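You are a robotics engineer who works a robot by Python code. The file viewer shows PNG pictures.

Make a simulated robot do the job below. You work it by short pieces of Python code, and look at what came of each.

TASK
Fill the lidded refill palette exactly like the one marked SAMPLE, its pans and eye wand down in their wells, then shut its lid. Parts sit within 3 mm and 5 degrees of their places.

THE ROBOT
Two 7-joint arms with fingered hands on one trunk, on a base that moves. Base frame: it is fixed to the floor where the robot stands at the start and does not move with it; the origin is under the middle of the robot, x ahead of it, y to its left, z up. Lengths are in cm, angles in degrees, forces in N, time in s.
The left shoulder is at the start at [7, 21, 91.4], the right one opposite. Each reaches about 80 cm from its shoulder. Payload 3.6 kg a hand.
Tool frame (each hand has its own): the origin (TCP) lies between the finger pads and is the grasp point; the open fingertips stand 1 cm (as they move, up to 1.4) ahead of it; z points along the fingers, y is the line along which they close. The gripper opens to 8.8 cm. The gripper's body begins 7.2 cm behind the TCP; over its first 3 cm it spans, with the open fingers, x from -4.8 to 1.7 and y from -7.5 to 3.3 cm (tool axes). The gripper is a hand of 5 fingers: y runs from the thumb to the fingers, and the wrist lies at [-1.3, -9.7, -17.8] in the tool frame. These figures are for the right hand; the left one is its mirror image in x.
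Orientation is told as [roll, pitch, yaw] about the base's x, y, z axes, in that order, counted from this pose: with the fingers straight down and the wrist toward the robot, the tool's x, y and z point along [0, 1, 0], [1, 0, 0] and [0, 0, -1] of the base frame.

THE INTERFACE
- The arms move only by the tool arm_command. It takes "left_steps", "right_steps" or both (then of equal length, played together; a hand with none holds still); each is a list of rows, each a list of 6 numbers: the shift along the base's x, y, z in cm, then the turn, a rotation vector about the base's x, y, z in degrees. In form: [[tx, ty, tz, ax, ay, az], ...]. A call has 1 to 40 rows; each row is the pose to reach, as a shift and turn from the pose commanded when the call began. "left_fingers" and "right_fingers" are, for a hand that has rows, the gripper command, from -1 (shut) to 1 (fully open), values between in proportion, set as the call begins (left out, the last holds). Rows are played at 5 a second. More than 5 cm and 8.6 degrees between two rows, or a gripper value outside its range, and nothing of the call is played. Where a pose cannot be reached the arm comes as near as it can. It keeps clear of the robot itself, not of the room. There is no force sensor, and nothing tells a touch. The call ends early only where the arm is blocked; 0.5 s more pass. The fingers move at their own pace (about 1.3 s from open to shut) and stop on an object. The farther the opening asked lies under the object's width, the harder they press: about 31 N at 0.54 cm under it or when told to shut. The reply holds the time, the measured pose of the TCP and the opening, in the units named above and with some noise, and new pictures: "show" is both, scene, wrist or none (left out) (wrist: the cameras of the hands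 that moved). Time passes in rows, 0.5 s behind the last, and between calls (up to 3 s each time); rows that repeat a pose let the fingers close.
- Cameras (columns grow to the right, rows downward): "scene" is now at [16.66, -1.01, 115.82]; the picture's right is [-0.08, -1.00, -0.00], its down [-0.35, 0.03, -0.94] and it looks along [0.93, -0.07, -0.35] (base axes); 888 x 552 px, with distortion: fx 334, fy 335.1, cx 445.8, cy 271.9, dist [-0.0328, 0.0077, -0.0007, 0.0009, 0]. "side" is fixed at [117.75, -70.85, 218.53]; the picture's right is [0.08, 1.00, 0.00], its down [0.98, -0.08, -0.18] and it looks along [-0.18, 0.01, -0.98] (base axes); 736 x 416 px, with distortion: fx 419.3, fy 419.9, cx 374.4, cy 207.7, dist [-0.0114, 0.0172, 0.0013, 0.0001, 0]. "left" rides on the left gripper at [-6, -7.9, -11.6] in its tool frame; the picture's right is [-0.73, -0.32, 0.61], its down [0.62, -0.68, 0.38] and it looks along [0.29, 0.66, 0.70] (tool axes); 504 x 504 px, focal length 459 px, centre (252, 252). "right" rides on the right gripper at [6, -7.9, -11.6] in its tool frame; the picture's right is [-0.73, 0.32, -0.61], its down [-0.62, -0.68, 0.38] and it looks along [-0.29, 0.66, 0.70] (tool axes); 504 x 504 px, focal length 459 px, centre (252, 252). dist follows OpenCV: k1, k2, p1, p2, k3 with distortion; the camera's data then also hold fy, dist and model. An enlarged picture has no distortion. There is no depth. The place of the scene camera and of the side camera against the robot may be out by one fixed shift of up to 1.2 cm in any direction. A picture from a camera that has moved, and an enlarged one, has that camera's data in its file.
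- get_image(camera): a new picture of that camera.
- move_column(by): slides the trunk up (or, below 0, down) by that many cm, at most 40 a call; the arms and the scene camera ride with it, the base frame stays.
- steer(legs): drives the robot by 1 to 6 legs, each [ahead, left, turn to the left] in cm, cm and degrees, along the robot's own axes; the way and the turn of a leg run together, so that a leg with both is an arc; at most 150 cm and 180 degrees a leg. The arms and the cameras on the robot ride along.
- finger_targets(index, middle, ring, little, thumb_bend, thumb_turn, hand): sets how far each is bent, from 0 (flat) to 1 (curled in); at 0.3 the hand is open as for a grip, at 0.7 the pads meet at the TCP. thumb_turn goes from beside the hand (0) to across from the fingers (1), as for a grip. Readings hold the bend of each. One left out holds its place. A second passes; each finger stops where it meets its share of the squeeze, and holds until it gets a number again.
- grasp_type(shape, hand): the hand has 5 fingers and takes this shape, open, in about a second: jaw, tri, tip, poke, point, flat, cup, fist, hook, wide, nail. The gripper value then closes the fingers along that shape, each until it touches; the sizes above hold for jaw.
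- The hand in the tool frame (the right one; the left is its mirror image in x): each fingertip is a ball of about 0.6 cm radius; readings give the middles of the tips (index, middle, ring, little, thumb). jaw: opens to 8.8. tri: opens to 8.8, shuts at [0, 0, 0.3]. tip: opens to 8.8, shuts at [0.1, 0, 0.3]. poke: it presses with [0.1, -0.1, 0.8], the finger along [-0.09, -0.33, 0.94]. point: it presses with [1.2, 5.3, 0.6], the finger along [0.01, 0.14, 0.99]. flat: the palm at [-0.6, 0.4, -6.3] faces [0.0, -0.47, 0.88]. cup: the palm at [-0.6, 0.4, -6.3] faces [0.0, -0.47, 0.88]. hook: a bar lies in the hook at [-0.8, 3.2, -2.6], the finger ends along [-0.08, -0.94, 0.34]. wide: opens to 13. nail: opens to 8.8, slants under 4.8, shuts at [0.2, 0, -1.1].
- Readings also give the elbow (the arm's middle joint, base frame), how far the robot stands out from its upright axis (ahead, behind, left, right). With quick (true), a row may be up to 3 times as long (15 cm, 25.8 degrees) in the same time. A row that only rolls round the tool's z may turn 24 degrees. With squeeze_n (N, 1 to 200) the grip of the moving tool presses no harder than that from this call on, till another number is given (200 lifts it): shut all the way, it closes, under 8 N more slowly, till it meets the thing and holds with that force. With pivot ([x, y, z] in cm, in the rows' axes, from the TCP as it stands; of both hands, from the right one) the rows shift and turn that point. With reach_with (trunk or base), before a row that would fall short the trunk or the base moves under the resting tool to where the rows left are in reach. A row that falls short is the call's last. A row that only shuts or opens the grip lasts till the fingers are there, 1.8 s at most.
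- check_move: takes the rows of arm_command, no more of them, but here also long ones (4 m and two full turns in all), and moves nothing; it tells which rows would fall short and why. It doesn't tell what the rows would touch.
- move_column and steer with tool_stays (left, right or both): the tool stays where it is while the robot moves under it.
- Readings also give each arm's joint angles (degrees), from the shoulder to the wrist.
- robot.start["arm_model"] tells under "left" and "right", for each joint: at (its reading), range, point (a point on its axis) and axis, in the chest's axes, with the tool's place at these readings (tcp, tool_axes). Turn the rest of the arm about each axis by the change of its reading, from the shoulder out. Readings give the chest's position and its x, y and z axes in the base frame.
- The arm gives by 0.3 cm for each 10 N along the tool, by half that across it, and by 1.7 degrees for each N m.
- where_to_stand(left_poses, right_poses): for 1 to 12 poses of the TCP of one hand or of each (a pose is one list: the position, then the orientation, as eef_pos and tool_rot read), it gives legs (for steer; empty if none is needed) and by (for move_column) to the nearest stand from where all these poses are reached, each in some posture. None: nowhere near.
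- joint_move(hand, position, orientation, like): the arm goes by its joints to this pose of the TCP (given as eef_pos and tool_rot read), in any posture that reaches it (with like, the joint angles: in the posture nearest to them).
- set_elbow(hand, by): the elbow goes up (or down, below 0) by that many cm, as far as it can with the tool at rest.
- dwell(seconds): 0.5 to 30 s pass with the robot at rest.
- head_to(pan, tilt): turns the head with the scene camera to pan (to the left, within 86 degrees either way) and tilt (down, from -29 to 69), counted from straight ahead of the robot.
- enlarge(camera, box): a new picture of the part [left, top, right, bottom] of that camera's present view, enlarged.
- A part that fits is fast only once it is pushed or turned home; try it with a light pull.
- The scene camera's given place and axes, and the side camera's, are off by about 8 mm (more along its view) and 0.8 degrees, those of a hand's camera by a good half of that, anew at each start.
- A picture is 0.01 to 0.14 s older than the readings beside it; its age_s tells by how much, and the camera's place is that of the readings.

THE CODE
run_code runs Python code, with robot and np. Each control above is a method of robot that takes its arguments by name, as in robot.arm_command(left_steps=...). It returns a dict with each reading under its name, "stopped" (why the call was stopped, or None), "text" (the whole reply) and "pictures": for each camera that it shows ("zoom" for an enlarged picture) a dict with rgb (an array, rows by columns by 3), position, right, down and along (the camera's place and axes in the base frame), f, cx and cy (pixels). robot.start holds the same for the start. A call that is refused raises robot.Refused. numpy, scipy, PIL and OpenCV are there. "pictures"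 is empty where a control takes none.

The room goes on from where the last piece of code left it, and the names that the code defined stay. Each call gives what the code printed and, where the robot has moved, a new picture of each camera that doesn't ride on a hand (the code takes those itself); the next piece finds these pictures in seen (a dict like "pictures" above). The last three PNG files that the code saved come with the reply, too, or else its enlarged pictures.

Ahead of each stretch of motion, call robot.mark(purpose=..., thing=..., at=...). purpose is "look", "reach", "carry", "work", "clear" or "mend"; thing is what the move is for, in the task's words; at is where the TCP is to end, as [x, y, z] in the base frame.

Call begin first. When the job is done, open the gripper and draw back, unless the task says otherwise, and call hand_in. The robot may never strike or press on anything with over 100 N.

Request:
begin()

```text
The code runs in /workdir/runs/start0.
time_s: 0.0
left_eef_pos: [56.45, 8.04, 108.17]
left_tool_rot: [0.1, 0.1, 0.0]
left_width: 8.78
left_shape: jaw
left_bend: [0.3, 0.3, 0.3, 0.3, 0.3, 0.97]
left_fingertips: [[-0.52, 4.85, 0.1], [0.85, 4.97, 0.35], [2.24, 5.04, 0.04], [3.55, 4.77, -1.54], [0.05, -5.02, 0.19]]
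left_joint angles: [143.6, 16.3, -113.4, 64.5, 112.5, -80.8, 43.1]
left_elbow: [25.62, 27.03, 115.05]
right_eef_pos: [47.1, -31.98, 106.32]
right_tool_rot: [0.0, 0.0, -0.1]
right_width: 8.75
right_shape: jaw
right_bend: [0.3, 0.3, 0.3, 0.3, 0.3, 0.97]
right_fingertips: [[0.51, 4.86, 0.17], [-0.86, 5.02, 0.29], [-2.33, 5.02, 0.04], [-3.6, 4.82, -1.67], [-0.05, -5.0, 0.11]]
right_joint angles: [166.9, 52.5, -133.0, 90.8, 113.1, -80.9, 27.5]
right_elbow: [13.65, -44.07, 110.74]
trunk travel left (down, up): [-45.0, 49.0]
robot x, y, heading: [-0.14, 0.18, 0.3]
stands out: [62.7, 26.7, 34.7, 51.8]
chest position: [0.26, 0.01, 91.43]
chest axes: [[1.0, 0.0, -0.0024], [0.0, 1.0, 0.0009], [0.0024, -0.0009, 1.0]]
head pan, tilt: [-4.5, 20.2]
at 0 s; pictures: scene, side
```

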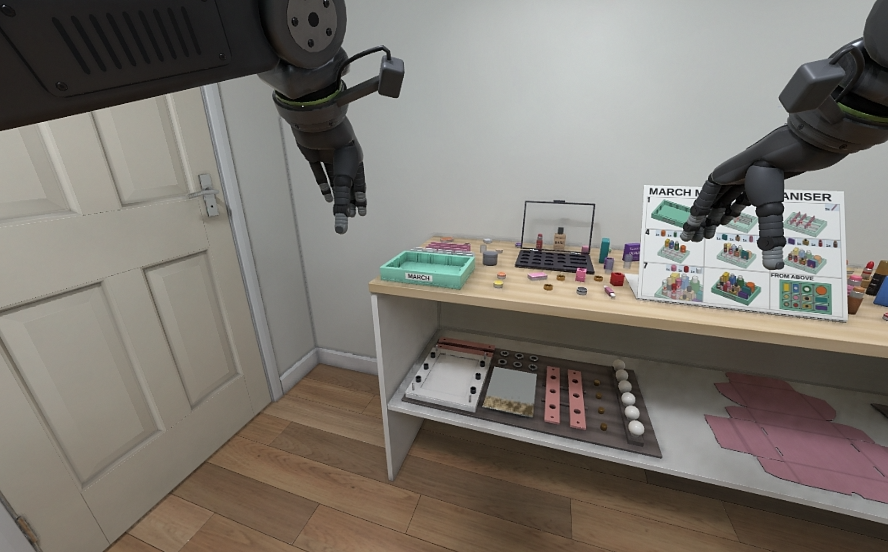

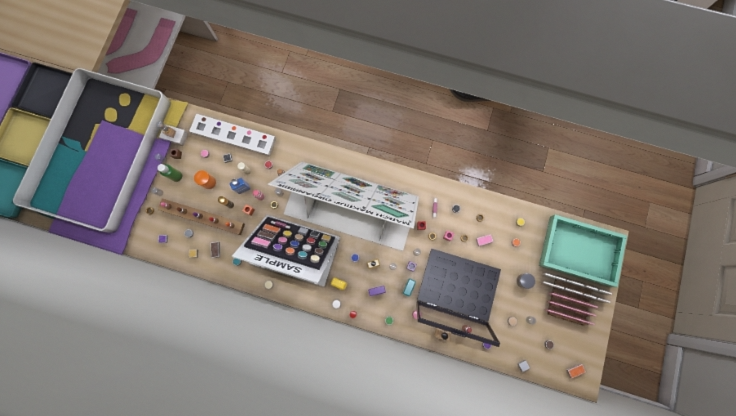

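```python
from PIL import Image
import json
print(robot.start.keys())
print({k:(v if k!='rgb' else v.shape) for k,v in robot.start['pictures']['side'].items()})
print({k:(v if k!='rgb' else v.shape) for k,v in robot.start['pictures']['scene'].items()})
print(robot.start['arm_model'])
z1=robot.enlarge(camera='side',box=[225,200,350,295])
z2=robot.enlarge(camera='side',box=[400,185,550,355])
z3=robot.enlarge(camera='scene',box=[470,190,650,310])
for i,z in enumerate([z1,z2,z3]):
    p=z['pictures']['zoom']; print({k:(v if k!='rgb' else v.shape) for k,v in p.items()})
    Image.fromarray(p['rgb']).save(f'z{i}.png')
```

```text
dict_keys(['stopped', 'text', 'time_s', 'left_eef_pos', 'left_tool_rot', 'left_width', 'left_shape', 'left_bend', 'left_fingertips', 'left_joint angles', 'left_elbow', 'right_eef_pos', 'right_tool_rot', 'right_width', 'right_shape', 'right_bend', 'right_fingertips', 'right_joint angles', 'right_elbow', 'trunk travel left (down, up)', 'robot x, y, heading', 'stands out', 'chest position', 'chest axes', 'head pan, tilt', 'pictures', 'arm_model'])
{'position': array([117.75, -70.85, 218.53]), 'right': array([0.0823, 0.9966, 0.    ]), 'down': array([ 0.9806, -0.0809, -0.1784]), 'along': array([-0.1778,  0.0147, -0.984 ]), 'f': 419.3, 'cx': 374.4, 'cy': 207.7, 'fy': 419.9, 'dist': array([-0.0114,  0.0172,  0.0013,  0.0001,  0.    ]), 'model': 'radial', 'age_s': 0.086, 'rgb': (416, 736, 3)}
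{'position': array([ 16.66,  -1.01, 115.82]), 'right': array([-7.890e-02, -9.969e-01, -7.000e-04]), 'down': array([-0.3461,  0.0281, -0.9378]), 'along': array([ 0.9349, -0.0737, -0.3472]), 'f': 334.0, 'cx': 445.8, 'cy': 271.9, 'fy': 335.1, 'dist': array([-0.0328,  0.0077, -0.0007,  0.0009,  0.    ]), 'model': 'radial', 'age_s': 0.078, 'rgb': (552, 888, 3)}
{'left': {'at': [143.59, 16.34, -113.37, 64.52, 112.53, -80.82, 43.07], 'range': [[-66.0, 170.0], [-23.0, 147.0], [-147.0, 147.0], [2.0, 144.0], [-164.0, 164.0], [-81.0, 81.0], [-172.0, 172.0]], 'point': [[6.78, 14.32, 0.02], [6.78, 21.11, 0.01], [12.01, 23.71, 7.13], [25.58, 27.2, 23.66], [32.73, 22.77, 28.61], [46.01, 9.42, 34.74], [49.34, 9.42, 30.36]], 'axis': [[0.0, -1.0, 0.0009], [-0.8062, 0.0005, 0.5917], [-0.5678, -0.282, -0.7734], [0.6741, 0.38, -0.6335], [-0.6708, 0.6739, -0.3096], [-0.5439, -0.7309, -0.4123], [-0.6047, 0.0007, 0.7965]], 'slides': [False, False, False, False, False, False, False], 'tcp': [55.76, 8.14, 17.0], 'tool_axes': [[0.0, 1.0, -0.0009], [1.0, 0.0, 0.0036], [0.0036, -0.0009, -1.0]]}, 'right': {'at': [166.86, 52.51, -133.0, 90.8, 113.08, -80.92, 27.53], 'range': [[-66.0, 170.0], [-23.0, 147.0], [-147.0, 147.0], [2.0, 144.0], [-164.0, 164.0], [-81.0, 81.0], [-172.0, 172.0]], 'point': [[6.78, -14.15, 0.04], [6.78, -20.94, 0.05], [8.04, -28.24, 5.51], [13.3, -43.97, 19.46], [21.12, -42.01, 24.96], [36.83, -32.97, 32.95], [40.15, -32.97, 28.57]], 'axis': [[0.0, -1.0, 0.0009], [0.9743, -0.0002, -0.2251], [0.137, -0.7929, 0.5937], [-0.5908, 0.4157, 0.6915], [0.7931, 0.4565, 0.4032], [0.3679, -0.8866, 0.2803], [0.6046, -0.0009, -0.7965]], 'slides': [False, False, False, False, False, False, False], 'tcp': [46.58, -31.73, 15.2], 'tool_axes': [[0.0003, 1.0, -0.0009], [1.0, -0.0003, 0.0035], [0.0035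, -0.0009, -1.0]]}}
{'position': array([117.75, -70.85, 218.53]), 'right': array([0.0823, 0.9966, 0.    ]), 'down': array([ 0.9806, -0.0809, -0.1784]), 'along': array([-0.1778,  0.0147, -0.984 ]), 'f': 1838.2, 'cx': 749.3, 'cy': 33.9, 'age_s': 0.086, 'rgb': (416, 736, 3)}
{'position': array([117.75, -70.85, 218.53]), 'right': array([0.0823, 0.9966, 0.    ]), 'down': array([ 0.9806, -0.0809, -0.1784]), 'along': array([-0.1778,  0.0147, -0.984 ]), 'f': 1027.0, 'cx': 121.2, 'cy': 55.7, 'age_s': 0.086, 'rgb': (416, 736, 3)}
{'position': array([ 16.66,  -1.01, 115.82]), 'right': array([-7.890e-02, -9.969e-01, -7.000e-04]), 'down': array([-0.3461,  0.0281, -0.9378]), 'along': array([ 0.9349, -0.0737, -0.3472]), 'f': 1516.6, 'cx': -79.9, 'cy': 374.7, 'age_s': 0.078, 'rgb': (549, 888, 3)}
at 0 s; pictures: z0.png, z1.png, z2.png
```

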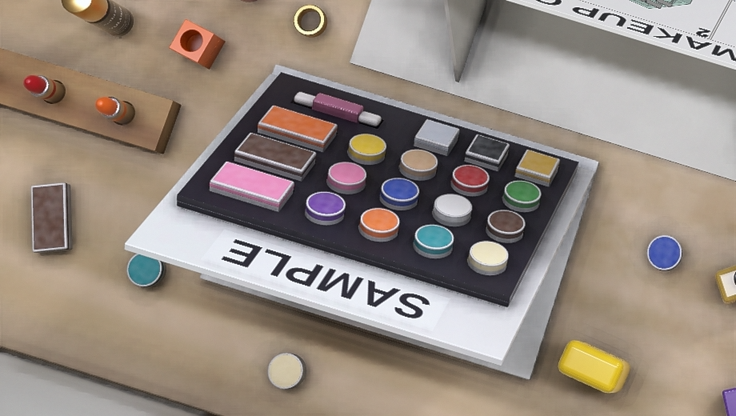

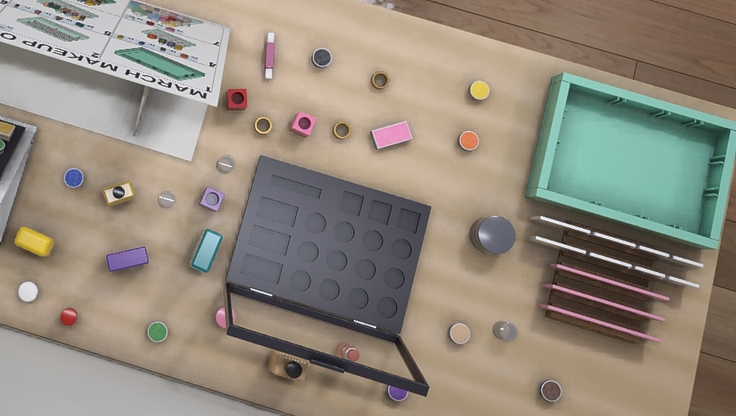

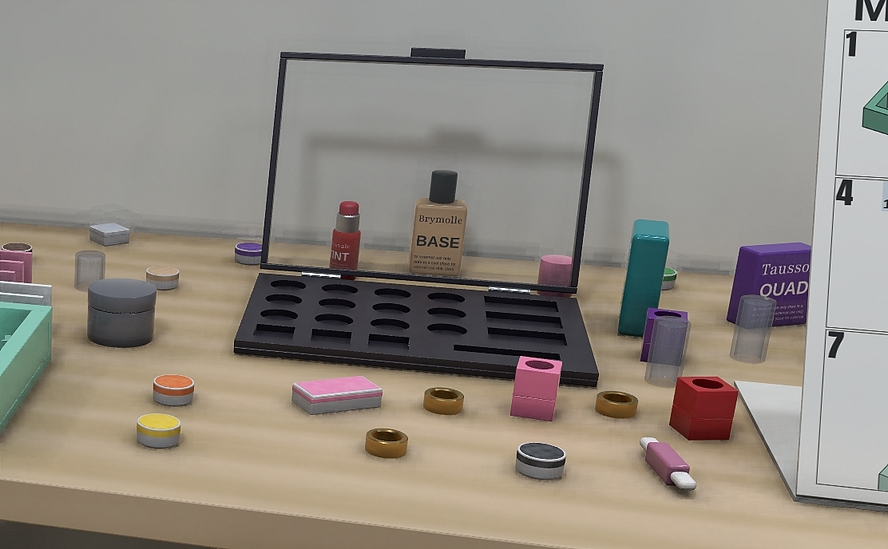

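```python
def zoom(cam,box,name=None):
    z=robot.enlarge(camera=cam,box=box)
    p=z['pictures']['zoom']
    if name: Image.fromarray(p['rgb']).save(name)
    return p
za=zoom('side',[135,110,295,200],'z0.png')
zb=zoom('side',[135,190,295,280],'z1.png')
zc=zoom('side',[470,295,630,385],'z2.png')
```

```text
at 0 s; pictures: z0.png, z1.png, z2.png
```

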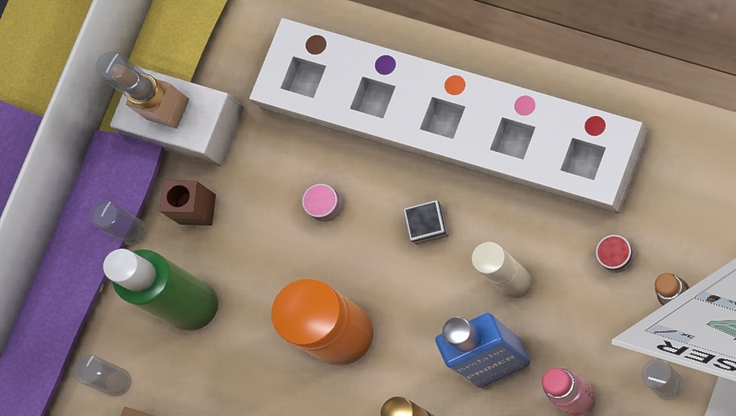

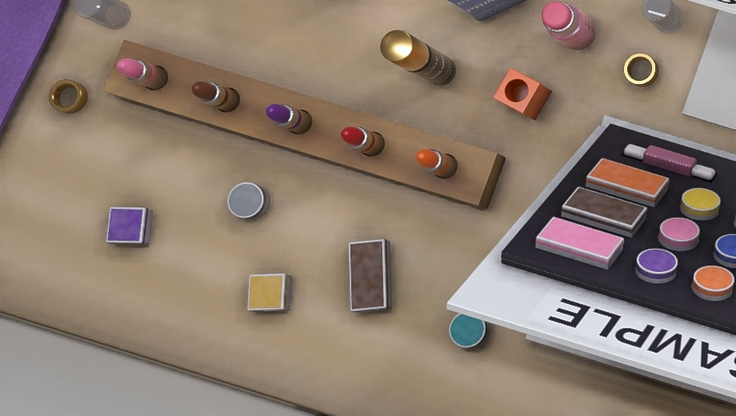

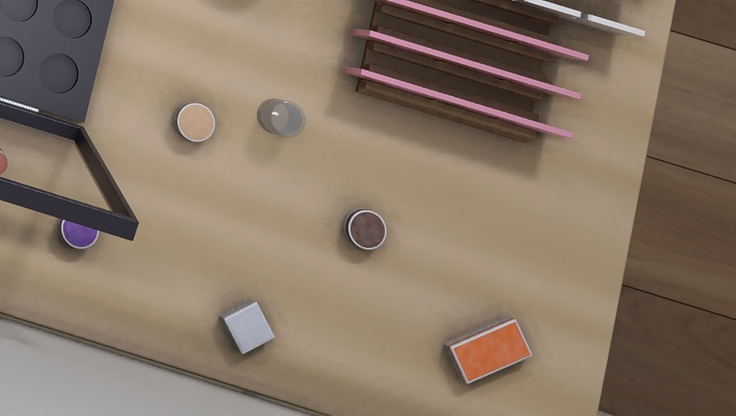

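```python
import cv2
np.set_printoptions(precision=2,suppress=True,linewidth=160)
def ray(p,u,v):
    fy=p.get('fy',p['f'])
    if 'dist' in p and p['dist'] is not None:
        K=np.array([[p['f'],0,p['cx']],[0,fy,p['cy']],[0,0,1.]])
        x,y=cv2.undistortPoints(np.array([[[u,v]]],float),K,np.array(p['dist'],float))[0,0]
    else:
        x,y=(u-p['cx'])/p['f'],(v-p['cy'])/fy
    d=x*np.array(p['right'])+y*np.array(p['down'])+np.array(p['along'])
    return np.array(p['position'],float),d/np.linalg.norm(d)
def onz(p,u,v,z):
    o,d=ray(p,u,v); return o+d*(z-o[2])/d[2]
def tri(*obs):
    A=np.zeros((3,3));b=np.zeros(3);R=[]
    for p,u,v in obs:
        o,d=ray(p,u,v);M=np.eye(3)-np.outer(d,d);A+=M;b+=M@o;R.append((o,M))
    X=np.linalg.solve(A,b)
    return X,[round(float(np.linalg.norm(M@(X-o))),2) for o,M in R]
def proj(p,X):
    X=np.atleast_2d(np.array(X,float))-np.array(p['position'])
    c=np.stack([X@np.array(p['right']),X@np.array(p['down']),X@np.array(p['along'])],1)
    fy=p.get('fy',p['f'])
    if 'dist' in p and p['dist'] is not None:
        K=np.array([[p['f'],0,p['cx']],[0,fy,p['cy']],[0,0,1.]])
        return cv2.projectPoints(c,np.zeros(3),np.zeros(3),K,np.array(p['dist'],float))[0][:,0]
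    return np.stack([c[:,0]/c[:,2]*p['f']+p['cx'],c[:,1]/c[:,2]*fy+p['cy']],1)
S1=z1['pictures']['zoom'];S2=z2['pictures']['zoom'];C3=z3['pictures']['zoom']
for n,a,b in [('yellow',(480,90),(158,423)),('orange',(469,140),(173,382)),('black',(321,57),(541,452)),('pinkrect',(392,134),(337,386)),('tan',(460,333),(162,271)),('purple',(398,391),(249,246)),('pal FL',(431,206),(235,340)),('pal FR',(261,155),(598,374)),('lid top L',(429,389),(281,53))]:
    print(n,tri((S2,*a),(C3,*b)))
```

```text
yellow (array([101.37, -21.58,  81.08]), [0.74, 0.74])
orange (array([107.96, -24.07,  81.22]), [0.74, 0.74])
black (array([ 94.91, -42.51,  81.15]), [0.87, 0.87])
pinkrect (array([106.22, -34.31,  81.28]), [0.84, 0.84])
tan (array([132.61, -28.96,  81.45]), [0.83, 0.83])
purple (array([139.03, -37.91,  81.55]), [0.86, 0.86])
pal FL (array([116.16, -30.39,  81.15]), [0.84, 0.84])
pal FR (array([107.37, -52.18,  81.12]), [1.03, 1.03])
lid top L (array([136.5 , -38.52,  98.15]), [0.87, 0.87])
at 0 s; pictures: none, as the robot has not moved
```

```python
sa=zoom('side',[236,212,346,280],'z0.png')
sb=zoom('side',[395,243,525,323],'z1.png')
sc=zoom('side',[315,250,438,330],'z2.png')
```

```text
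at 0 s; pictures: z0.png, z1.png, z2.png
```

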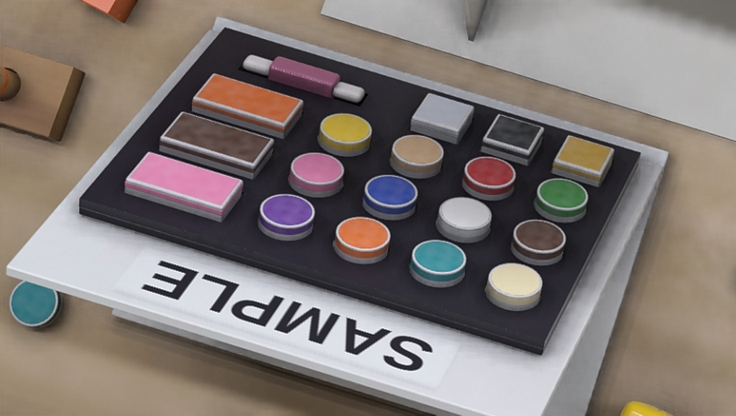

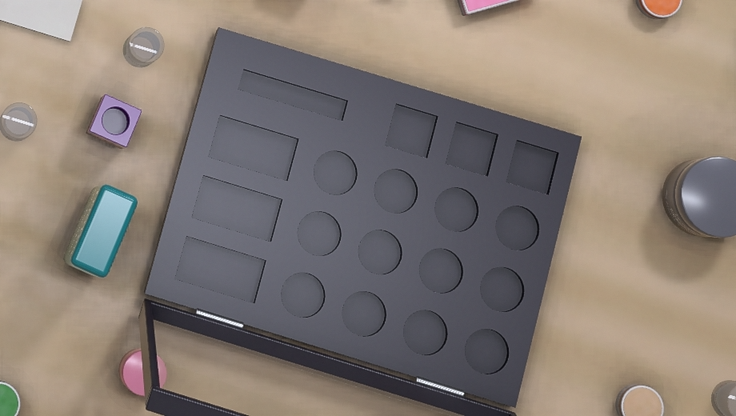

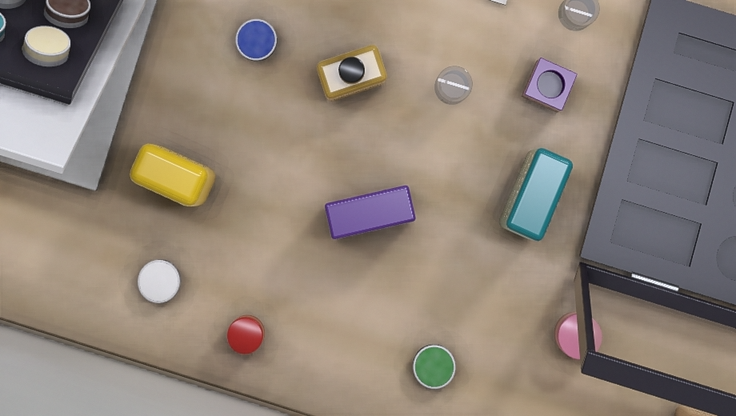

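```python
side0=robot.get_image(camera='side')['pictures']['side']
ZT=80.2
for n,uv in [('front1',(192,106)),('front2',(545,206)),('frontL',(628,230)),('backL',(597,402)),('back1',(126,257)),('back2',(400,342))]:
    print(n,onz(side0,*uv,ZT))
c=[onz(sb,*uv,81.2) for uv in [(219,28),(581,137),(515,406),(145,297)]]
print(np.array(c)); 
for i in range(4):
    d=c[(i+1)%4]-c[i]; print(np.linalg.norm(d),np.degrees(np.arctan2(d[1],d[0])))
a=onz(side0,126,257,ZT);b=onz(side0,597,402,ZT);print(np.degrees(np.arctan2(*(b-a)[1::-1])))
```

```text
front1 [  51.26 -129.71   80.2 ]
front2 [ 96.86 -11.61  80.2 ]
frontL [107.13  14.67  80.2 ]
backL [159.14  -5.16  80.2 ]
back1 [ 102.36 -151.55   80.2 ]
back2 [136.46 -64.25  80.2 ]
[[107.93 -51.31  81.2 ]
 [116.52 -29.57  81.2 ]
 [132.28 -35.78  81.2 ]
 [123.97 -57.59  81.2 ]]
23.368482046198064 68.42594387990803
16.94163149182233 -21.50493731051832
23.338788245449155 -110.8623721151094
17.231586401055566 158.59861951258603
68.80119935333028
at 0 s; pictures: none, as the robot has not moved
```

```python
TH=np.radians(-21.3)
U=np.array([np.cos(TH),np.sin(TH),0]);V=np.array([-np.sin(TH),np.cos(TH),0]);Z=np.array([0,0,1.])
def T(X): X=np.array(X,float); return np.stack([X@U,X@V,X[...,2]],-1)
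def B(u,v,z): return u*U+v*V+z*Z
parts0={'yellow':(S2,480,90),'orange':(S2,469,140),'blackround':(S2,321,57),'pinkrect':(S2,392,134),'wand':(S2,270,56),'tan':(zc,196,122),'purple':(zc,79,231),'brown':(zc,367,229),'silversq':(zc,248,327),'orangerect':(zc,490,351),
'blue':(sc,256,39),'white':(sc,158,281),'green':(sc,434,367),'cream':(S1,285,371),'teal':(zb,467,329),'brownrect':(zb,368,275),'goldsq':(zb,267,292),'purplesq':(zb,126,225),'greyround':(zb,246,200),'pink':(za,320,201),'blacksq':(za,425,220),'red':(za,613,251)}
P0={}
for n,(p,u,v) in parts0.items():
    P0[n]=T(onz(p,u,v,81.2)); print(n,P0[n])
print('palette',T(np.array(c)))
for n,uv in [('front1',(192,106)),('front2',(545,206)),('frontL',(628,230)),('backL',(597,402)),('back1',(126,257))]:
    print(n,T(onz(side0,*uv,ZT)))
def rect_map(p,u0,u1,v0,v1,z,s,grid=5):
    # picture: up = +u , left = +v
    H=int((u1-u0)*s);W=int((v1-v0)*s)
    uu=u1-(np.arange(H)+.5)/s; vv=v1-(np.arange(W)+.5)/s
    G=uu[:,None,None]*U+vv[None,:,None]*V+z*Z
    q=proj(p,G.reshape(-1,3)).reshape(H,W,2).astype(np.float32)
    im=cv2.remap(np.ascontiguousarray(p['rgb']),q[...,0],q[...,1],cv2.INTER_CUBIC)
    if grid:
        for u in np.arange(np.ceil(u0/grid)*grid,u1,grid):
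            y=int((u1-u)*s); cv2.line(im,(0,y),(8,y),(255,255,0),1); cv2.putText(im,f'{u:g}',(10,y+4),0,0.4,(255,255,0),1)
        for v in np.arange(np.ceil(v0/grid)*grid,v1,grid):
            x=int((v1-v)*s); cv2.line(im,(x,0),(x,8),(255,255,0),1); cv2.putText(im,f'{v:g}',(x-10,20),0,0.4,(255,255,0),1)
    return im
def mosaic(u0,u1,v0,v1,z,s):
    H=int((u1-u0)*s);W=int((v1-v0)*s); out=np.zeros((H,W,3),np.uint8)
    for bx in range(100,660,100):
        for by in range(80,400,56):
            p=zoom('side',[bx-8,by-5,bx+108,min(by+61,416)])
            im=rect_map(p,u0,u1,v0,v1,z,s,0)
            m=rect_map({**p,'rgb':np.full_like(p['rgb'],255)},u0,u1,v0,v1,z,s,0)[...,0]>254
            out[m]=im[m]
    return out
M0=mosaic(88,155,-112,58,81.0,10)
def annot(im,u1,v1,s,grid=5):
    im=im.copy();H,W=im.shape[:2]
    for u in np.arange(np.ceil((u1-H/s)/grid)*grid,u1,grid):
        y=int((u1-u)*s); cv2.line(im,(0,y),(8,y),(255,255,0),1); cv2.putText(im,f'{u:g}',(10,y+4),0,0.4,(255,255,0),1)
    for v in np.arange(np.ceil((v1-W/s)/grid)*grid,v1,grid):
        x=int((v1-v)*s); cv2.line(im,(x,0),(x,8),(255,255,0),1); cv2.putText(im,f'{v:g}',(x-10,20),0,0.4,(255,255,0),1)
    return im
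Image.fromarray(annot(M0,155,58,10)).save('map.png')
```

```text
yellow [102.26  17.45  81.2 ]
orange [109.28  17.57  81.2 ]
blackround [104.    -4.27  81.2 ]
pinkrect [111.44   7.49  81.2 ]
wand [105.85 -10.95  81.2 ]
tan [134.08  22.15  81.2 ]
purple [143.41  16.14  81.2 ]
brown [137.66  34.99  81.2 ]
silversq [146.21  28.62  81.2 ]
orangerect [143.04  44.66  81.2 ]
blue [129.18 -31.69  81.2 ]
white [145.01 -33.12  81.2 ]
green [145.09 -15.47  81.2 ]
cream [145.44 -55.85  81.2 ]
teal [141.36 -68.33  81.2 ]
brownrect [139.77 -76.4   81.2 ]
goldsq [142.96 -82.86  81.2 ]
purplesq [141.36 -94.26  81.2 ]
greyround [137.22 -86.67  81.2 ]
pink [110.09 -91.32  81.2 ]
blacksq [109.24 -83.32  81.2 ]
red [107.51 -69.16  81.2 ]
palette [[119.19  -8.6   81.2 ]
 [119.3   14.77  81.2 ]
 [136.25  14.71  81.2 ]
 [136.42  -8.63  81.2 ]]
front1 [  94.88 -102.23   80.2 ]
front2 [94.46 24.37 80.2 ]
frontL [94.49 52.58 80.2 ]
backL [150.14  53.    80.2 ]
back1 [ 150.42 -104.01   80.2 ]
at 0 s; pictures: map.png
```

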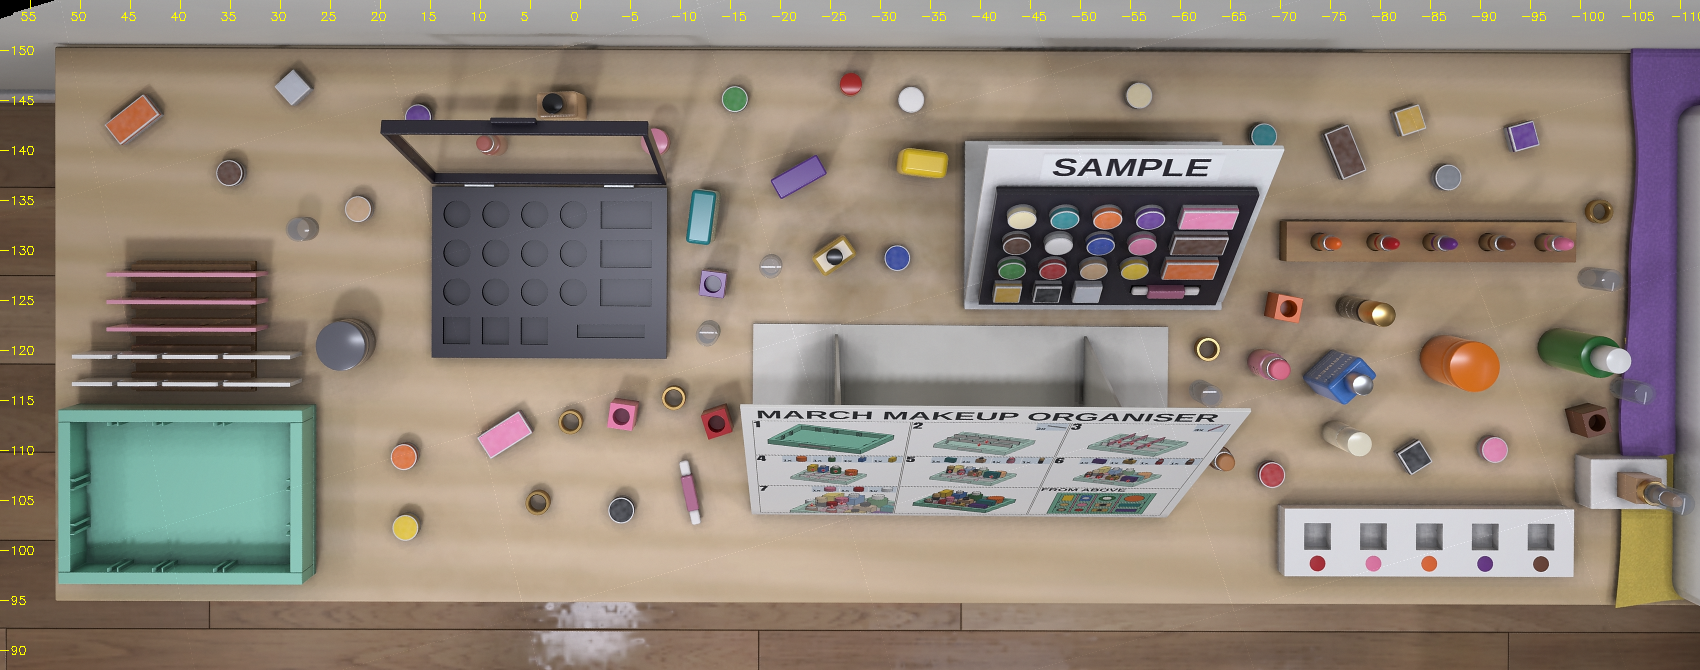

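```python
sc0=robot.start['pictures']['scene']
# shelf height: front-left panel
f=onz(sc0,390,481,0); print('panel foot',T(f))
o,d=ray(sc0,388,405); t=(f@U-o@U)/(d@U); print('shelf',T(o+t*d))
o,d=ray(sc0,371,290); t=(f@U-o@U)/(d@U); print('top',T(o+t*d))
o,d=ray(sc0,388,411); t=(f@U-o@U)/(d@U); print('shelf under',T(o+t*d))
print('card TL',tri((sc0,644,185),(side0,416,196)), 'card TR',tri((sc0,845,191),(side0,268,184)))
zoom('side',[420,60,540,130],'z0.png')
robot.mark(purpose='look',thing='floor and base before the table',at=[47.1,-32,106.3])
r=robot.head_to(pan=0,tilt=60)
print(r['text'])
```

```text
panel foot [94.46 50.72  0.  ]
shelf [94.46 48.9  36.38]
top [94.46 51.43 77.47]
shelf under [94.46 49.08 33.8 ]
card TL (array([ 95.9 , -57.03, 107.53]), [0.84, 0.84]) card TR (array([ 87.31, -98.66, 106.62]), [1.46, 1.46])
time_s: 1.5
left_eef_pos: [56.48, 8.04, 108.21]
left_tool_rot: [0.1, 0.1, 0.0]
left_width: 8.78
left_shape: jaw
left_bend: [0.3, 0.3, 0.3, 0.3, 0.3, 0.97]
left_fingertips: [[-0.52, 4.85, 0.1], [0.85, 4.97, 0.35], [2.24, 5.04, 0.04], [3.55, 4.77, -1.54], [0.05, -5.02, 0.19]]
left_joint angles: [143.5, 16.2, -113.3, 64.2, 112.6, -81.0, 42.9]
left_elbow: [25.66, 27.05, 114.81]
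right_eef_pos: [47.13, -31.97, 106.34]
right_tool_rot: [0.0, 0.0, -0.1]
right_width: 8.75
right_shape: jaw
right_bend: [0.3, 0.3, 0.3, 0.3, 0.3, 0.97]
right_fingertips: [[0.51, 4.86, 0.17], [-0.86, 5.02, 0.29], [-2.33, 5.02, 0.04], [-3.6, 4.82, -1.67], [-0.05, -5.0, 0.11]]
right_joint angles: [166.8, 52.4, -133.0, 90.7, 113.2, -80.9, 27.5]
right_elbow: [13.65, -44.07, 110.74]
trunk travel left (down, up): [-45.0, 49.0]
robot x, y, heading: [-0.14, 0.18, 0.3]
stands out: [62.7, 26.7, 34.7, 51.8]
chest position: [0.26, 0.01, 91.43]
chest axes: [[1.0, 0.0, -0.0024], [0.0, 1.0, 0.0009], [0.0024, -0.0009, 1.0]]
head pan, tilt: [0.0, 60.0]
at 1 s; pictures: scene, side, z0.png
```

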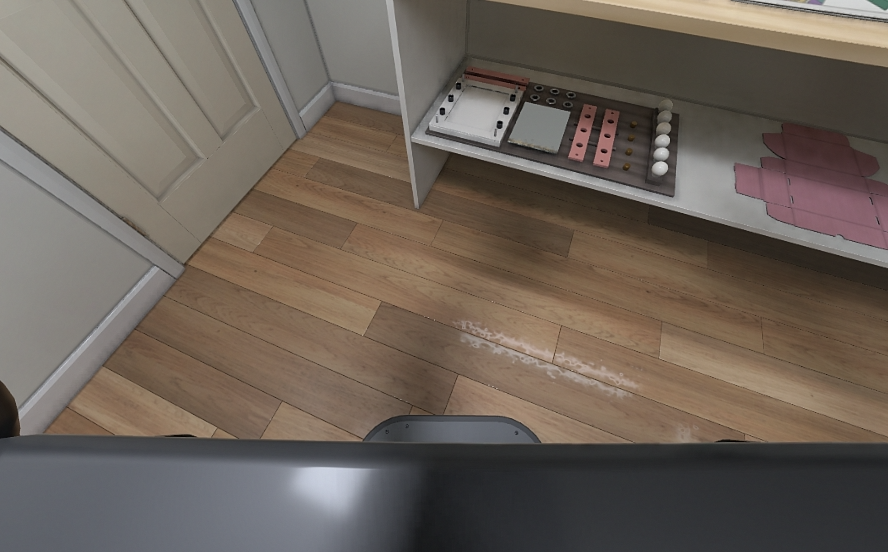

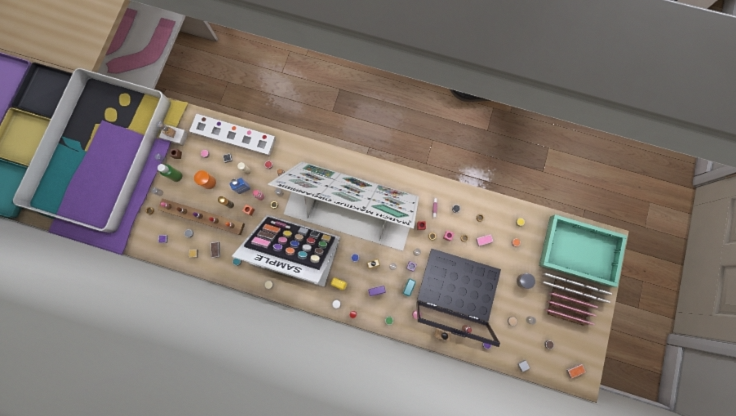

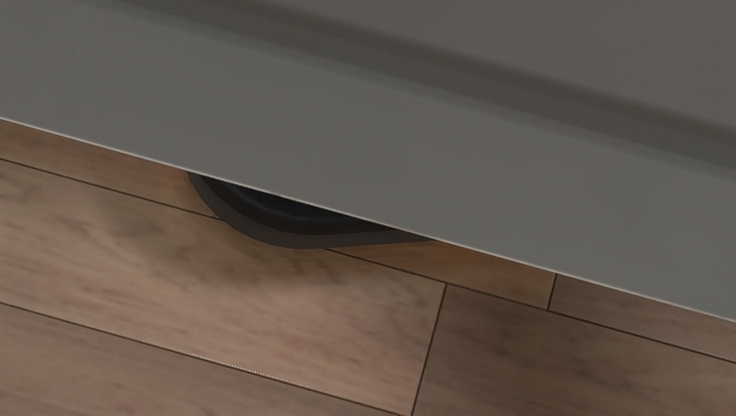

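```python
s1=seen['scene'];print(s1['position'],s1['along'])
zb_=zoom('scene',[340,390,560,460],'z0.png')
for z in [5,10,15,20,25,30,35,40]:
    print(z,onz(s1,450,416,z),onz(s1,362,440,z),onz(s1,541,442,z),onz(s1,505,417,z),'| side',onz(side0,470,101,z),onz(side0,452,90,z),onz(side0,490,99,z))
print('wall left',T(onz(s1,183,270,0)),T(onz(s1,303,135,0)),T(onz(s1,40,430,0)),T(onz(s1,335,100,0)))
print('right furniture',T(onz(side0,216,38,0)),T(onz(side0,128,0,80)),T(onz(side0,100,65,80)))
```

```text
[ 13.05  -0.11 108.87] [ 0.5   0.   -0.87]
5 [24.86 -1.22  5.  ] [18.49 23.54  5.  ] [ 17.98 -26.64   5.  ] [ 24.55 -17.1    5.  ] | side [ 24.75 -11.04   5.  ] [ 17.59 -20.05   5.  ] [24.48 -0.04  5.  ]
10 [24.29 -1.17 10.  ] [18.23 22.4  10.  ] [ 17.74 -25.36  10.  ] [ 24.   -16.29  10.  ] | side [ 26.93 -12.44  10.  ] [ 19.94 -21.24  10.  ] [26.66 -1.7  10.  ]
15 [23.72 -1.12 15.  ] [17.97 21.26 15.  ] [ 17.5  -24.08  15.  ] [ 23.44 -15.47  15.  ] | side [ 29.11 -13.84  15.  ] [ 22.28 -22.43  15.  ] [28.85 -3.35 15.  ]
20 [23.15 -1.06 20.  ] [17.71 20.13 20.  ] [ 17.27 -22.81  20.  ] [ 22.89 -14.65  20.  ] | side [ 31.29 -15.24  20.  ] [ 24.63 -23.62  20.  ] [31.03 -5.01 20.  ]
25 [22.58 -1.01 25.  ] [17.44 18.99 25.  ] [ 17.03 -21.53  25.  ] [ 22.34 -13.83  25.  ] | side [ 33.46 -16.64  25.  ] [ 26.97 -24.81  25.  ] [33.22 -6.67 25.  ]
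30 [22.02 -0.95 30.  ] [17.18 17.85 30.  ] [ 16.79 -20.25  30.  ] [ 21.78 -13.01  30.  ] | side [ 35.64 -18.04  30.  ] [ 29.32 -26.    30.  ] [35.4  -8.33 30.  ]
35 [21.45 -0.9  35.  ] [16.92 16.71 35.  ] [ 16.55 -18.98  35.  ] [ 21.23 -12.2   35.  ] | side [ 37.82 -19.44  35.  ] [ 31.66 -27.19  35.  ] [37.58 -9.99 35.  ]
40 [20.88 -0.85 40.  ] [16.66 15.57 40.  ] [ 16.32 -17.7   40.  ] [ 20.68 -11.38  40.  ] | side [ 40.   -20.84  40.  ] [ 34.01 -28.37  40.  ] [ 39.77 -11.64  40.  ]
wall left [ 34.54 122.07   0.  ] [117.77 122.33   0.  ] [-26.16 122.73   0.  ] [148.49 122.32   0.  ]
right furniture [  28.65 -149.82   -0.  ] [  62.56 -140.01   80.  ] [  89.57 -139.59   80.  ]
at 1 s; pictures: z0.png
```

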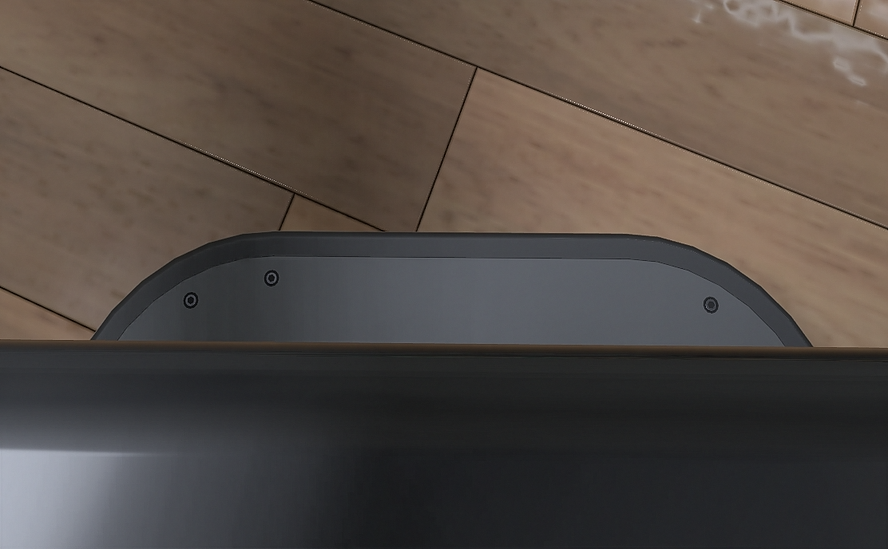

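```python
from scipy.spatial.transform import Rotation as Rot
from scipy.optimize import least_squares
AM=robot.start['arm_model']
R0=np.array([[0,1,0],[1,0,0],[0,0,-1.]]).T
def rpy2R(rpy): return Rot.from_euler('xyz',rpy,degrees=True).as_matrix()@R0
def R2rpy(R): return Rot.from_matrix(R@R0.T).as_euler('xyz',degrees=True)
def rodr(a,t):
    K=np.array([[0,-a[2],a[1]],[a[2],0,-a[0]],[-a[1],a[0],0]]);return np.eye(3)+np.sin(t)*K+(1-np.cos(t))*K@K
_AM={h:{k:np.array(v,float) for k,v in AM[h].items()} for h in AM}
for h in _AM: _AM[h]['axis']/=np.linalg.norm(_AM[h]['axis'],axis=1)[:,None]
def fk(h,q):
    m=_AM[h];R=np.eye(3);t=np.zeros(3);pts=[];axs=[]
    for i in range(7):
        pts.append(R@m['point'][i]+t);axs.append(R@m['axis'][i])
        Ri=rodr(m['axis'][i],np.radians(q[i]-m['at'][i]));ti=m['point'][i]-Ri@m['point'][i]
        t=R@ti+t;R=R@Ri
    return R@m['tcp']+t,R@m['tool_axes'].T,np.array(pts),np.array(axs)
for h in ['left','right']:
    p,R,pts,axs=fk(h,r[h+'_joint angles']);print(p+r['chest position'],r[h+'_eef_pos'],R2rpy(R))
    print('upper',np.linalg.norm(pts[3]-pts[1]),'fore',np.linalg.norm(pts[5]-pts[3]),'wrist',R.T@(pts[5]-p),R.T@(pts[6]-p),R.T@axs[6])
    p,R,pts,axs=fk(h,[0,0,0,0,0,0,0]);print(pts,p)
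print('card TL',T(tri((sc0,644,185),(side0,413,228))[0]), 'card TR',T(tri((sc0,845,191),(side0,268,184))[0]))
L=robot.get_image(camera='left')['pictures']['left'];Rr=robot.get_image(camera='right')['pictures']['right']
Image.fromarray(np.hstack([L['rgb'],Rr['rgb']])).save('h.png')
print({k:(v if k!='rgb' else v.shape) for k,v in L.items()})
import inspect
print([m for m in dir(robot) if not m.startswith('_')])
```

```text
[ 56.03   8.13 108.46] [56.48, 8.04, 108.21] [-0.04 -0.08 -0.02]
upper 30.819645945264345 fore 29.26225771926207 wrist [  1.26  -9.69 -17.78] [  1.27  -6.37 -13.38] [-0.  -0.6 -0.8]
[[  6.78  14.32   0.02]
 [  6.78  21.11   0.02]
 [  6.8   21.1   -9.19]
 [  9.76  21.08 -30.66]
 [  6.87  21.07 -39.98]
 [  6.91  21.05 -59.78]
 [  6.92  21.05 -65.28]] [  3.99  19.77 -79.81]
[ 46.87 -31.67 106.64] [47.13, -31.97, 106.34] [-0.02 -0.15  0.02]
upper 30.816219755187362 fore 29.268430345327165 wrist [ -1.26  -9.69 -17.78] [ -1.25  -6.38 -13.39] [-0.   0.6  0.8]
[[  6.78 -14.15   0.04]
 [  6.78 -20.94   0.04]
 [  6.8  -20.95  -9.16]
 [  9.77 -20.97 -30.63]
 [  6.87 -20.98 -39.95]
 [  6.92 -21.   -59.76]
 [  6.93 -21.   -65.25]] [  4.01 -19.76 -79.8 ]
card TL [118.16 -18.41 106.85] card TR [117.19 -60.2  106.62]
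{'position': array([ 48.55,   1.96, 119.77]), 'right': array([-0.32, -0.72, -0.61]), 'down': array([-0.68,  0.62, -0.38]), 'along': array([ 0.66,  0.29, -0.7 ]), 'f': 459.0, 'cx': 252.0, 'cy': 252.0, 'age_s': 0.078, 'rgb': (504, 504, 3)}
['Refused', 'start']
at 1 s; pictures: h.png
```

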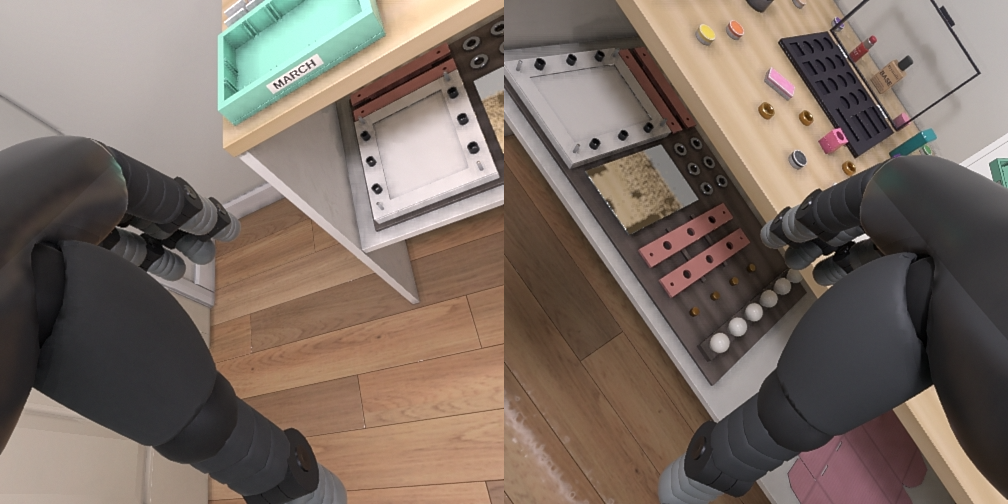

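```python
robot.mark(purpose='reach',thing='pans on the table',at=[47.1,-32,128.3])
r=robot.move_column(by=22)
print(r['text'])
zb2=zoom('scene',[340,390,560,460],'z0.png')
print(zb2['position'],zb_['position'])
```

```text
time_s: 4.8
left_eef_pos: [56.36, 7.99, 130.06]
left_tool_rot: [0.1, 0.1, 0.0]
left_width: 8.78
left_shape: jaw
left_bend: [0.3, 0.3, 0.3, 0.3, 0.3, 0.97]
left_fingertips: [[-0.52, 4.85, 0.1], [0.85, 4.97, 0.35], [2.24, 5.04, 0.04], [3.55, 4.77, -1.54], [0.05, -5.02, 0.19]]
left_joint angles: [143.5, 16.4, -113.2, 64.6, 112.4, -81.0, 43.1]
left_elbow: [26.19, 27.0, 136.8]
right_eef_pos: [47.1, -31.88, 128.4]
right_tool_rot: [0.0, 0.0, -0.1]
right_width: 8.75
right_shape: jaw
right_bend: [0.3, 0.3, 0.3, 0.3, 0.3, 0.97]
right_fingertips: [[0.51, 4.86, 0.17], [-0.86, 5.02, 0.29], [-2.33, 5.02, 0.04], [-3.6, 4.82, -1.67], [-0.05, -5.0, 0.11]]
right_joint angles: [166.9, 52.5, -133.1, 90.9, 113.2, -80.9, 27.6]
right_elbow: [13.36, -44.14, 132.65]
trunk travel left (down, up): [-67.0, 27.0]
robot x, y, heading: [-0.14, 0.18, 0.3]
stands out: [62.7, 26.7, 34.7, 51.8]
chest position: [0.25, -0.11, 113.46]
chest axes: [[1.0, 0.0, -0.0025], [0.0, 1.0, 0.0009], [0.0025, -0.0009, 1.0]]
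head pan, tilt: [0.0, 60.0]
[ 13.12  -0.12 130.85] [ 13.05  -0.11 108.87]
at 5 s; pictures: scene, side, z0.png
```

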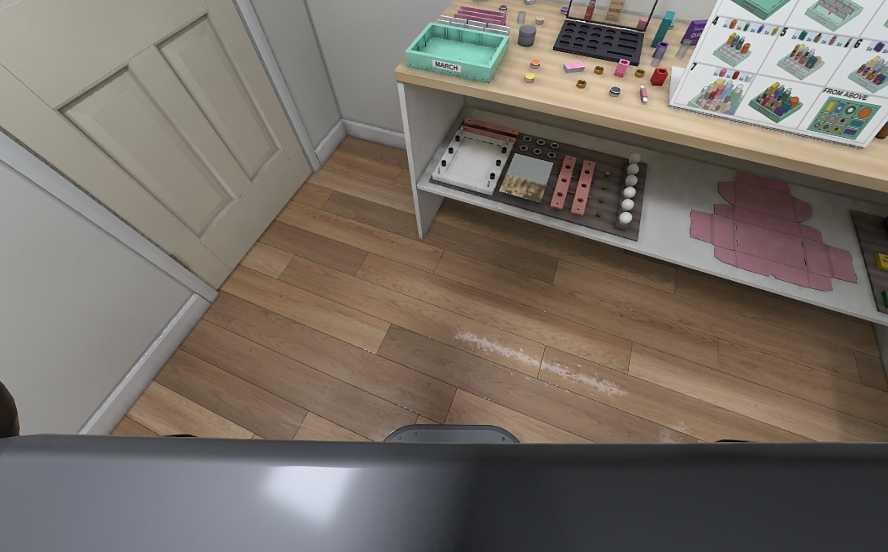

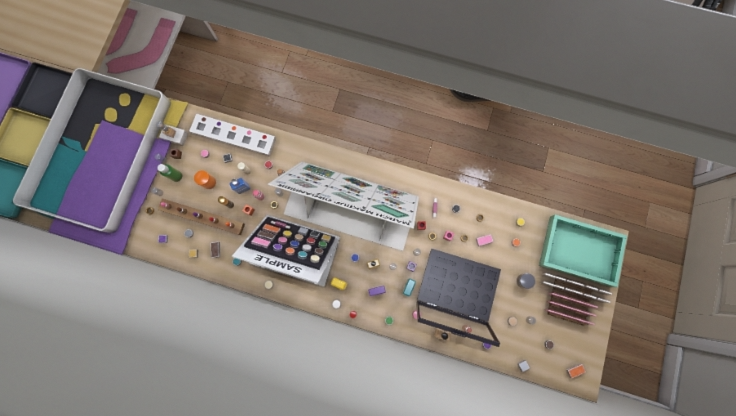

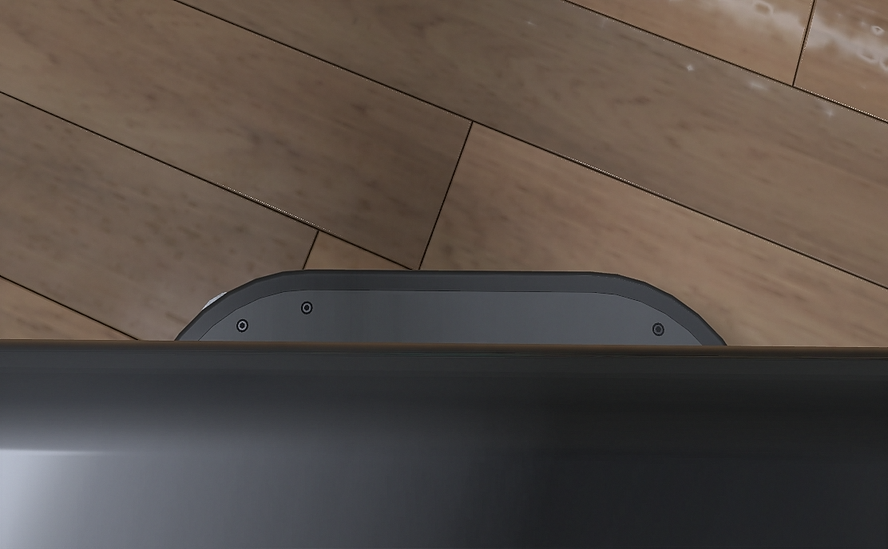

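```python
for a,b in [((271,278),(306.5,308)),((190.5,300),(242,325.5)),((711,304.5),(658,329))]:
    print(tri((zb_,*a),(zb2,*b)))
for z in [18,20,22,24,26,28,30]:
    print(z,np.linalg.norm(onz(zb_,190.5,300,z)-onz(zb_,711,304.5,z)),np.linalg.norm(onz(zb2,242,325.5,z)-onz(zb2,658,329,z)))
s2=seen['scene']
print('shelf corner',T(tri((s1,411,138),(s2,417,184),(sc0,388,406))[0]), T(tri((s1,417,208),(s2,422,238),(sc0,390,481))[0]))
print(T(onz(s2,884,318,35)))
zoom('scene',[640,130,888,330],'z0.png')
```

```text
(array([19.78,  8.08, 32.55]), [0.09, 0.09])
(array([18.84, 12.46, 31.08]), [0.06, 0.06])
(array([ 19.41, -17.46,  18.36]), [0.04, 0.04])
18 32.11620914921399 31.609688370597844
20 31.409348597894212 31.04948122180568
22 30.702488046574434 30.489274073013522
24 29.995627495254663 29.929066924221356
26 29.28876694393488 29.36885977542919
28 28.58190639261511 28.808652626637027
30 27.87504584129534 28.248445477844864
shelf corner [98.35 50.97 32.31] [93.75 49.38  1.85]
[  97.86 -110.11   35.  ]
at 5 s; pictures: z0.png
```

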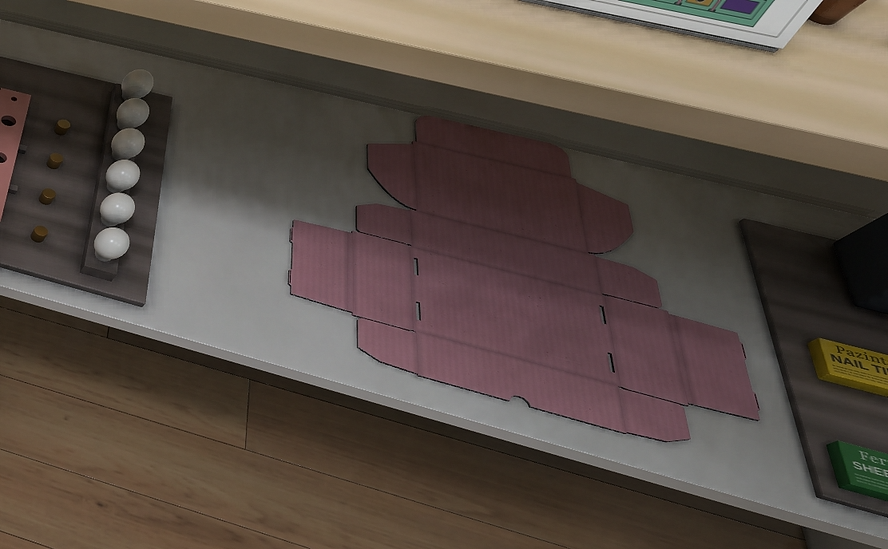

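```python
robot.mark(purpose='reach',thing='pans on the table',at=[56.4,8,130])
r=robot.grasp_type(shape='tip',hand='left')
r=robot.grasp_type(shape='tip',hand='right')
r=robot.head_to(pan=0,tilt=38)
print(r['text'])
L=robot.get_image(camera='left')['pictures']['left'];Rr=robot.get_image(camera='right')['pictures']['right']
Image.fromarray(np.hstack([L['rgb'],Rr['rgb']])).save('h.png')
s3=r['pictures']['scene']
print(proj(s3,[r['left_eef_pos'],r['right_eef_pos']]))
```

```text
time_s: 7.9
left_eef_pos: [56.35, 7.97, 130.11]
left_tool_rot: [0.1, 0.1, 0.0]
left_width: 8.58
left_shape: tip
left_bend: [0.31, 0.93, 0.95, 0.96, 0.3, 0.97]
left_fingertips: [[0.0, 4.89, 0.29], [0.82, -0.27, -4.02], [2.03, -0.58, -4.76], [2.99, -0.72, -5.25], [0.05, -5.02, 0.19]]
left_joint angles: [143.5, 16.3, -113.2, 64.5, 112.4, -81.0, 43.1]
left_elbow: [26.19, 27.0, 136.8]
right_eef_pos: [47.09, -31.89, 128.45]
right_tool_rot: [0.0, 0.0, -0.1]
right_width: 8.59
right_shape: tip
right_bend: [0.31, 0.93, 0.95, 0.96, 0.3, 0.97]
right_fingertips: [[-0.06, 4.77, 0.26], [-0.83, -0.27, -4.03], [-2.07, -0.57, -4.62], [-2.96, -0.68, -5.17], [-0.05, -5.0, 0.11]]
right_joint angles: [166.9, 52.5, -133.1, 90.8, 113.2, -80.9, 27.5]
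right_elbow: [13.36, -44.14, 132.65]
trunk travel left (down, up): [-67.0, 27.0]
robot x, y, heading: [-0.14, 0.18, 0.3]
stands out: [61.9, 26.7, 34.7, 51.8]
chest position: [0.24, -0.11, 113.47]
chest axes: [[1.0, 0.0, -0.0024], [0.0, 1.0, 0.0009], [0.0024, -0.0009, 1.0]]
head pan, tilt: [0.0, 37.9]
[[368.63  64.77]
 [809.34 102.99]]
at 8 s; pictures: scene, side, h.png
```

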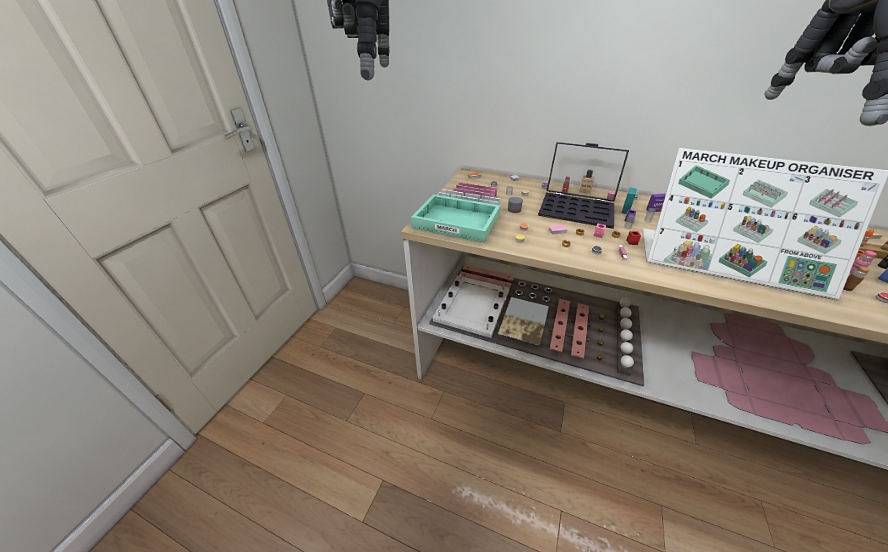

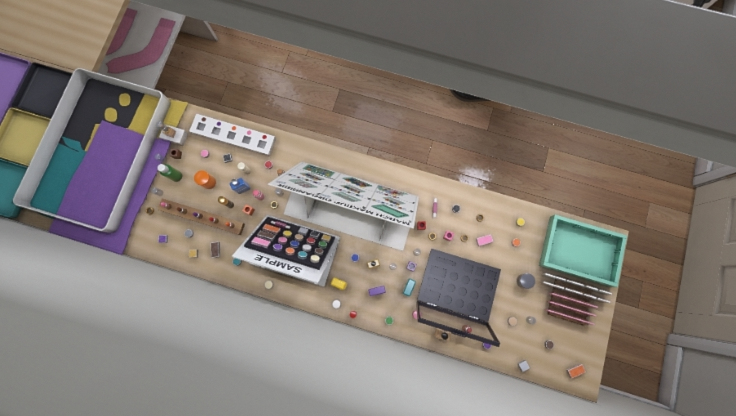

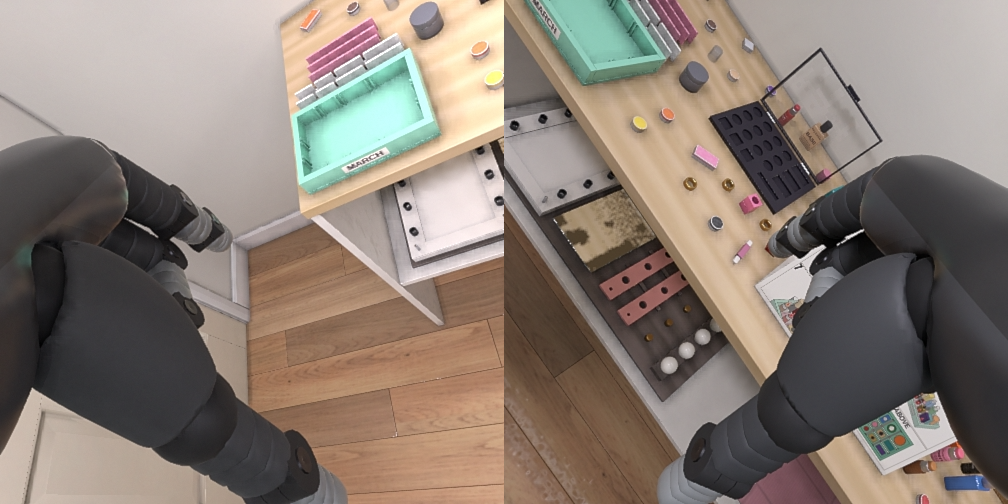

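```python
hz=zoom('scene',[700,0,888,135],'z0.png')
hz2=zoom('scene',[300,0,440,90],'z1.png')
C4=zoom('scene',[440,130,690,270],'z2.png')
rH=r
```

```text
at 8 s; pictures: z0.png, z1.png, z2.png
```

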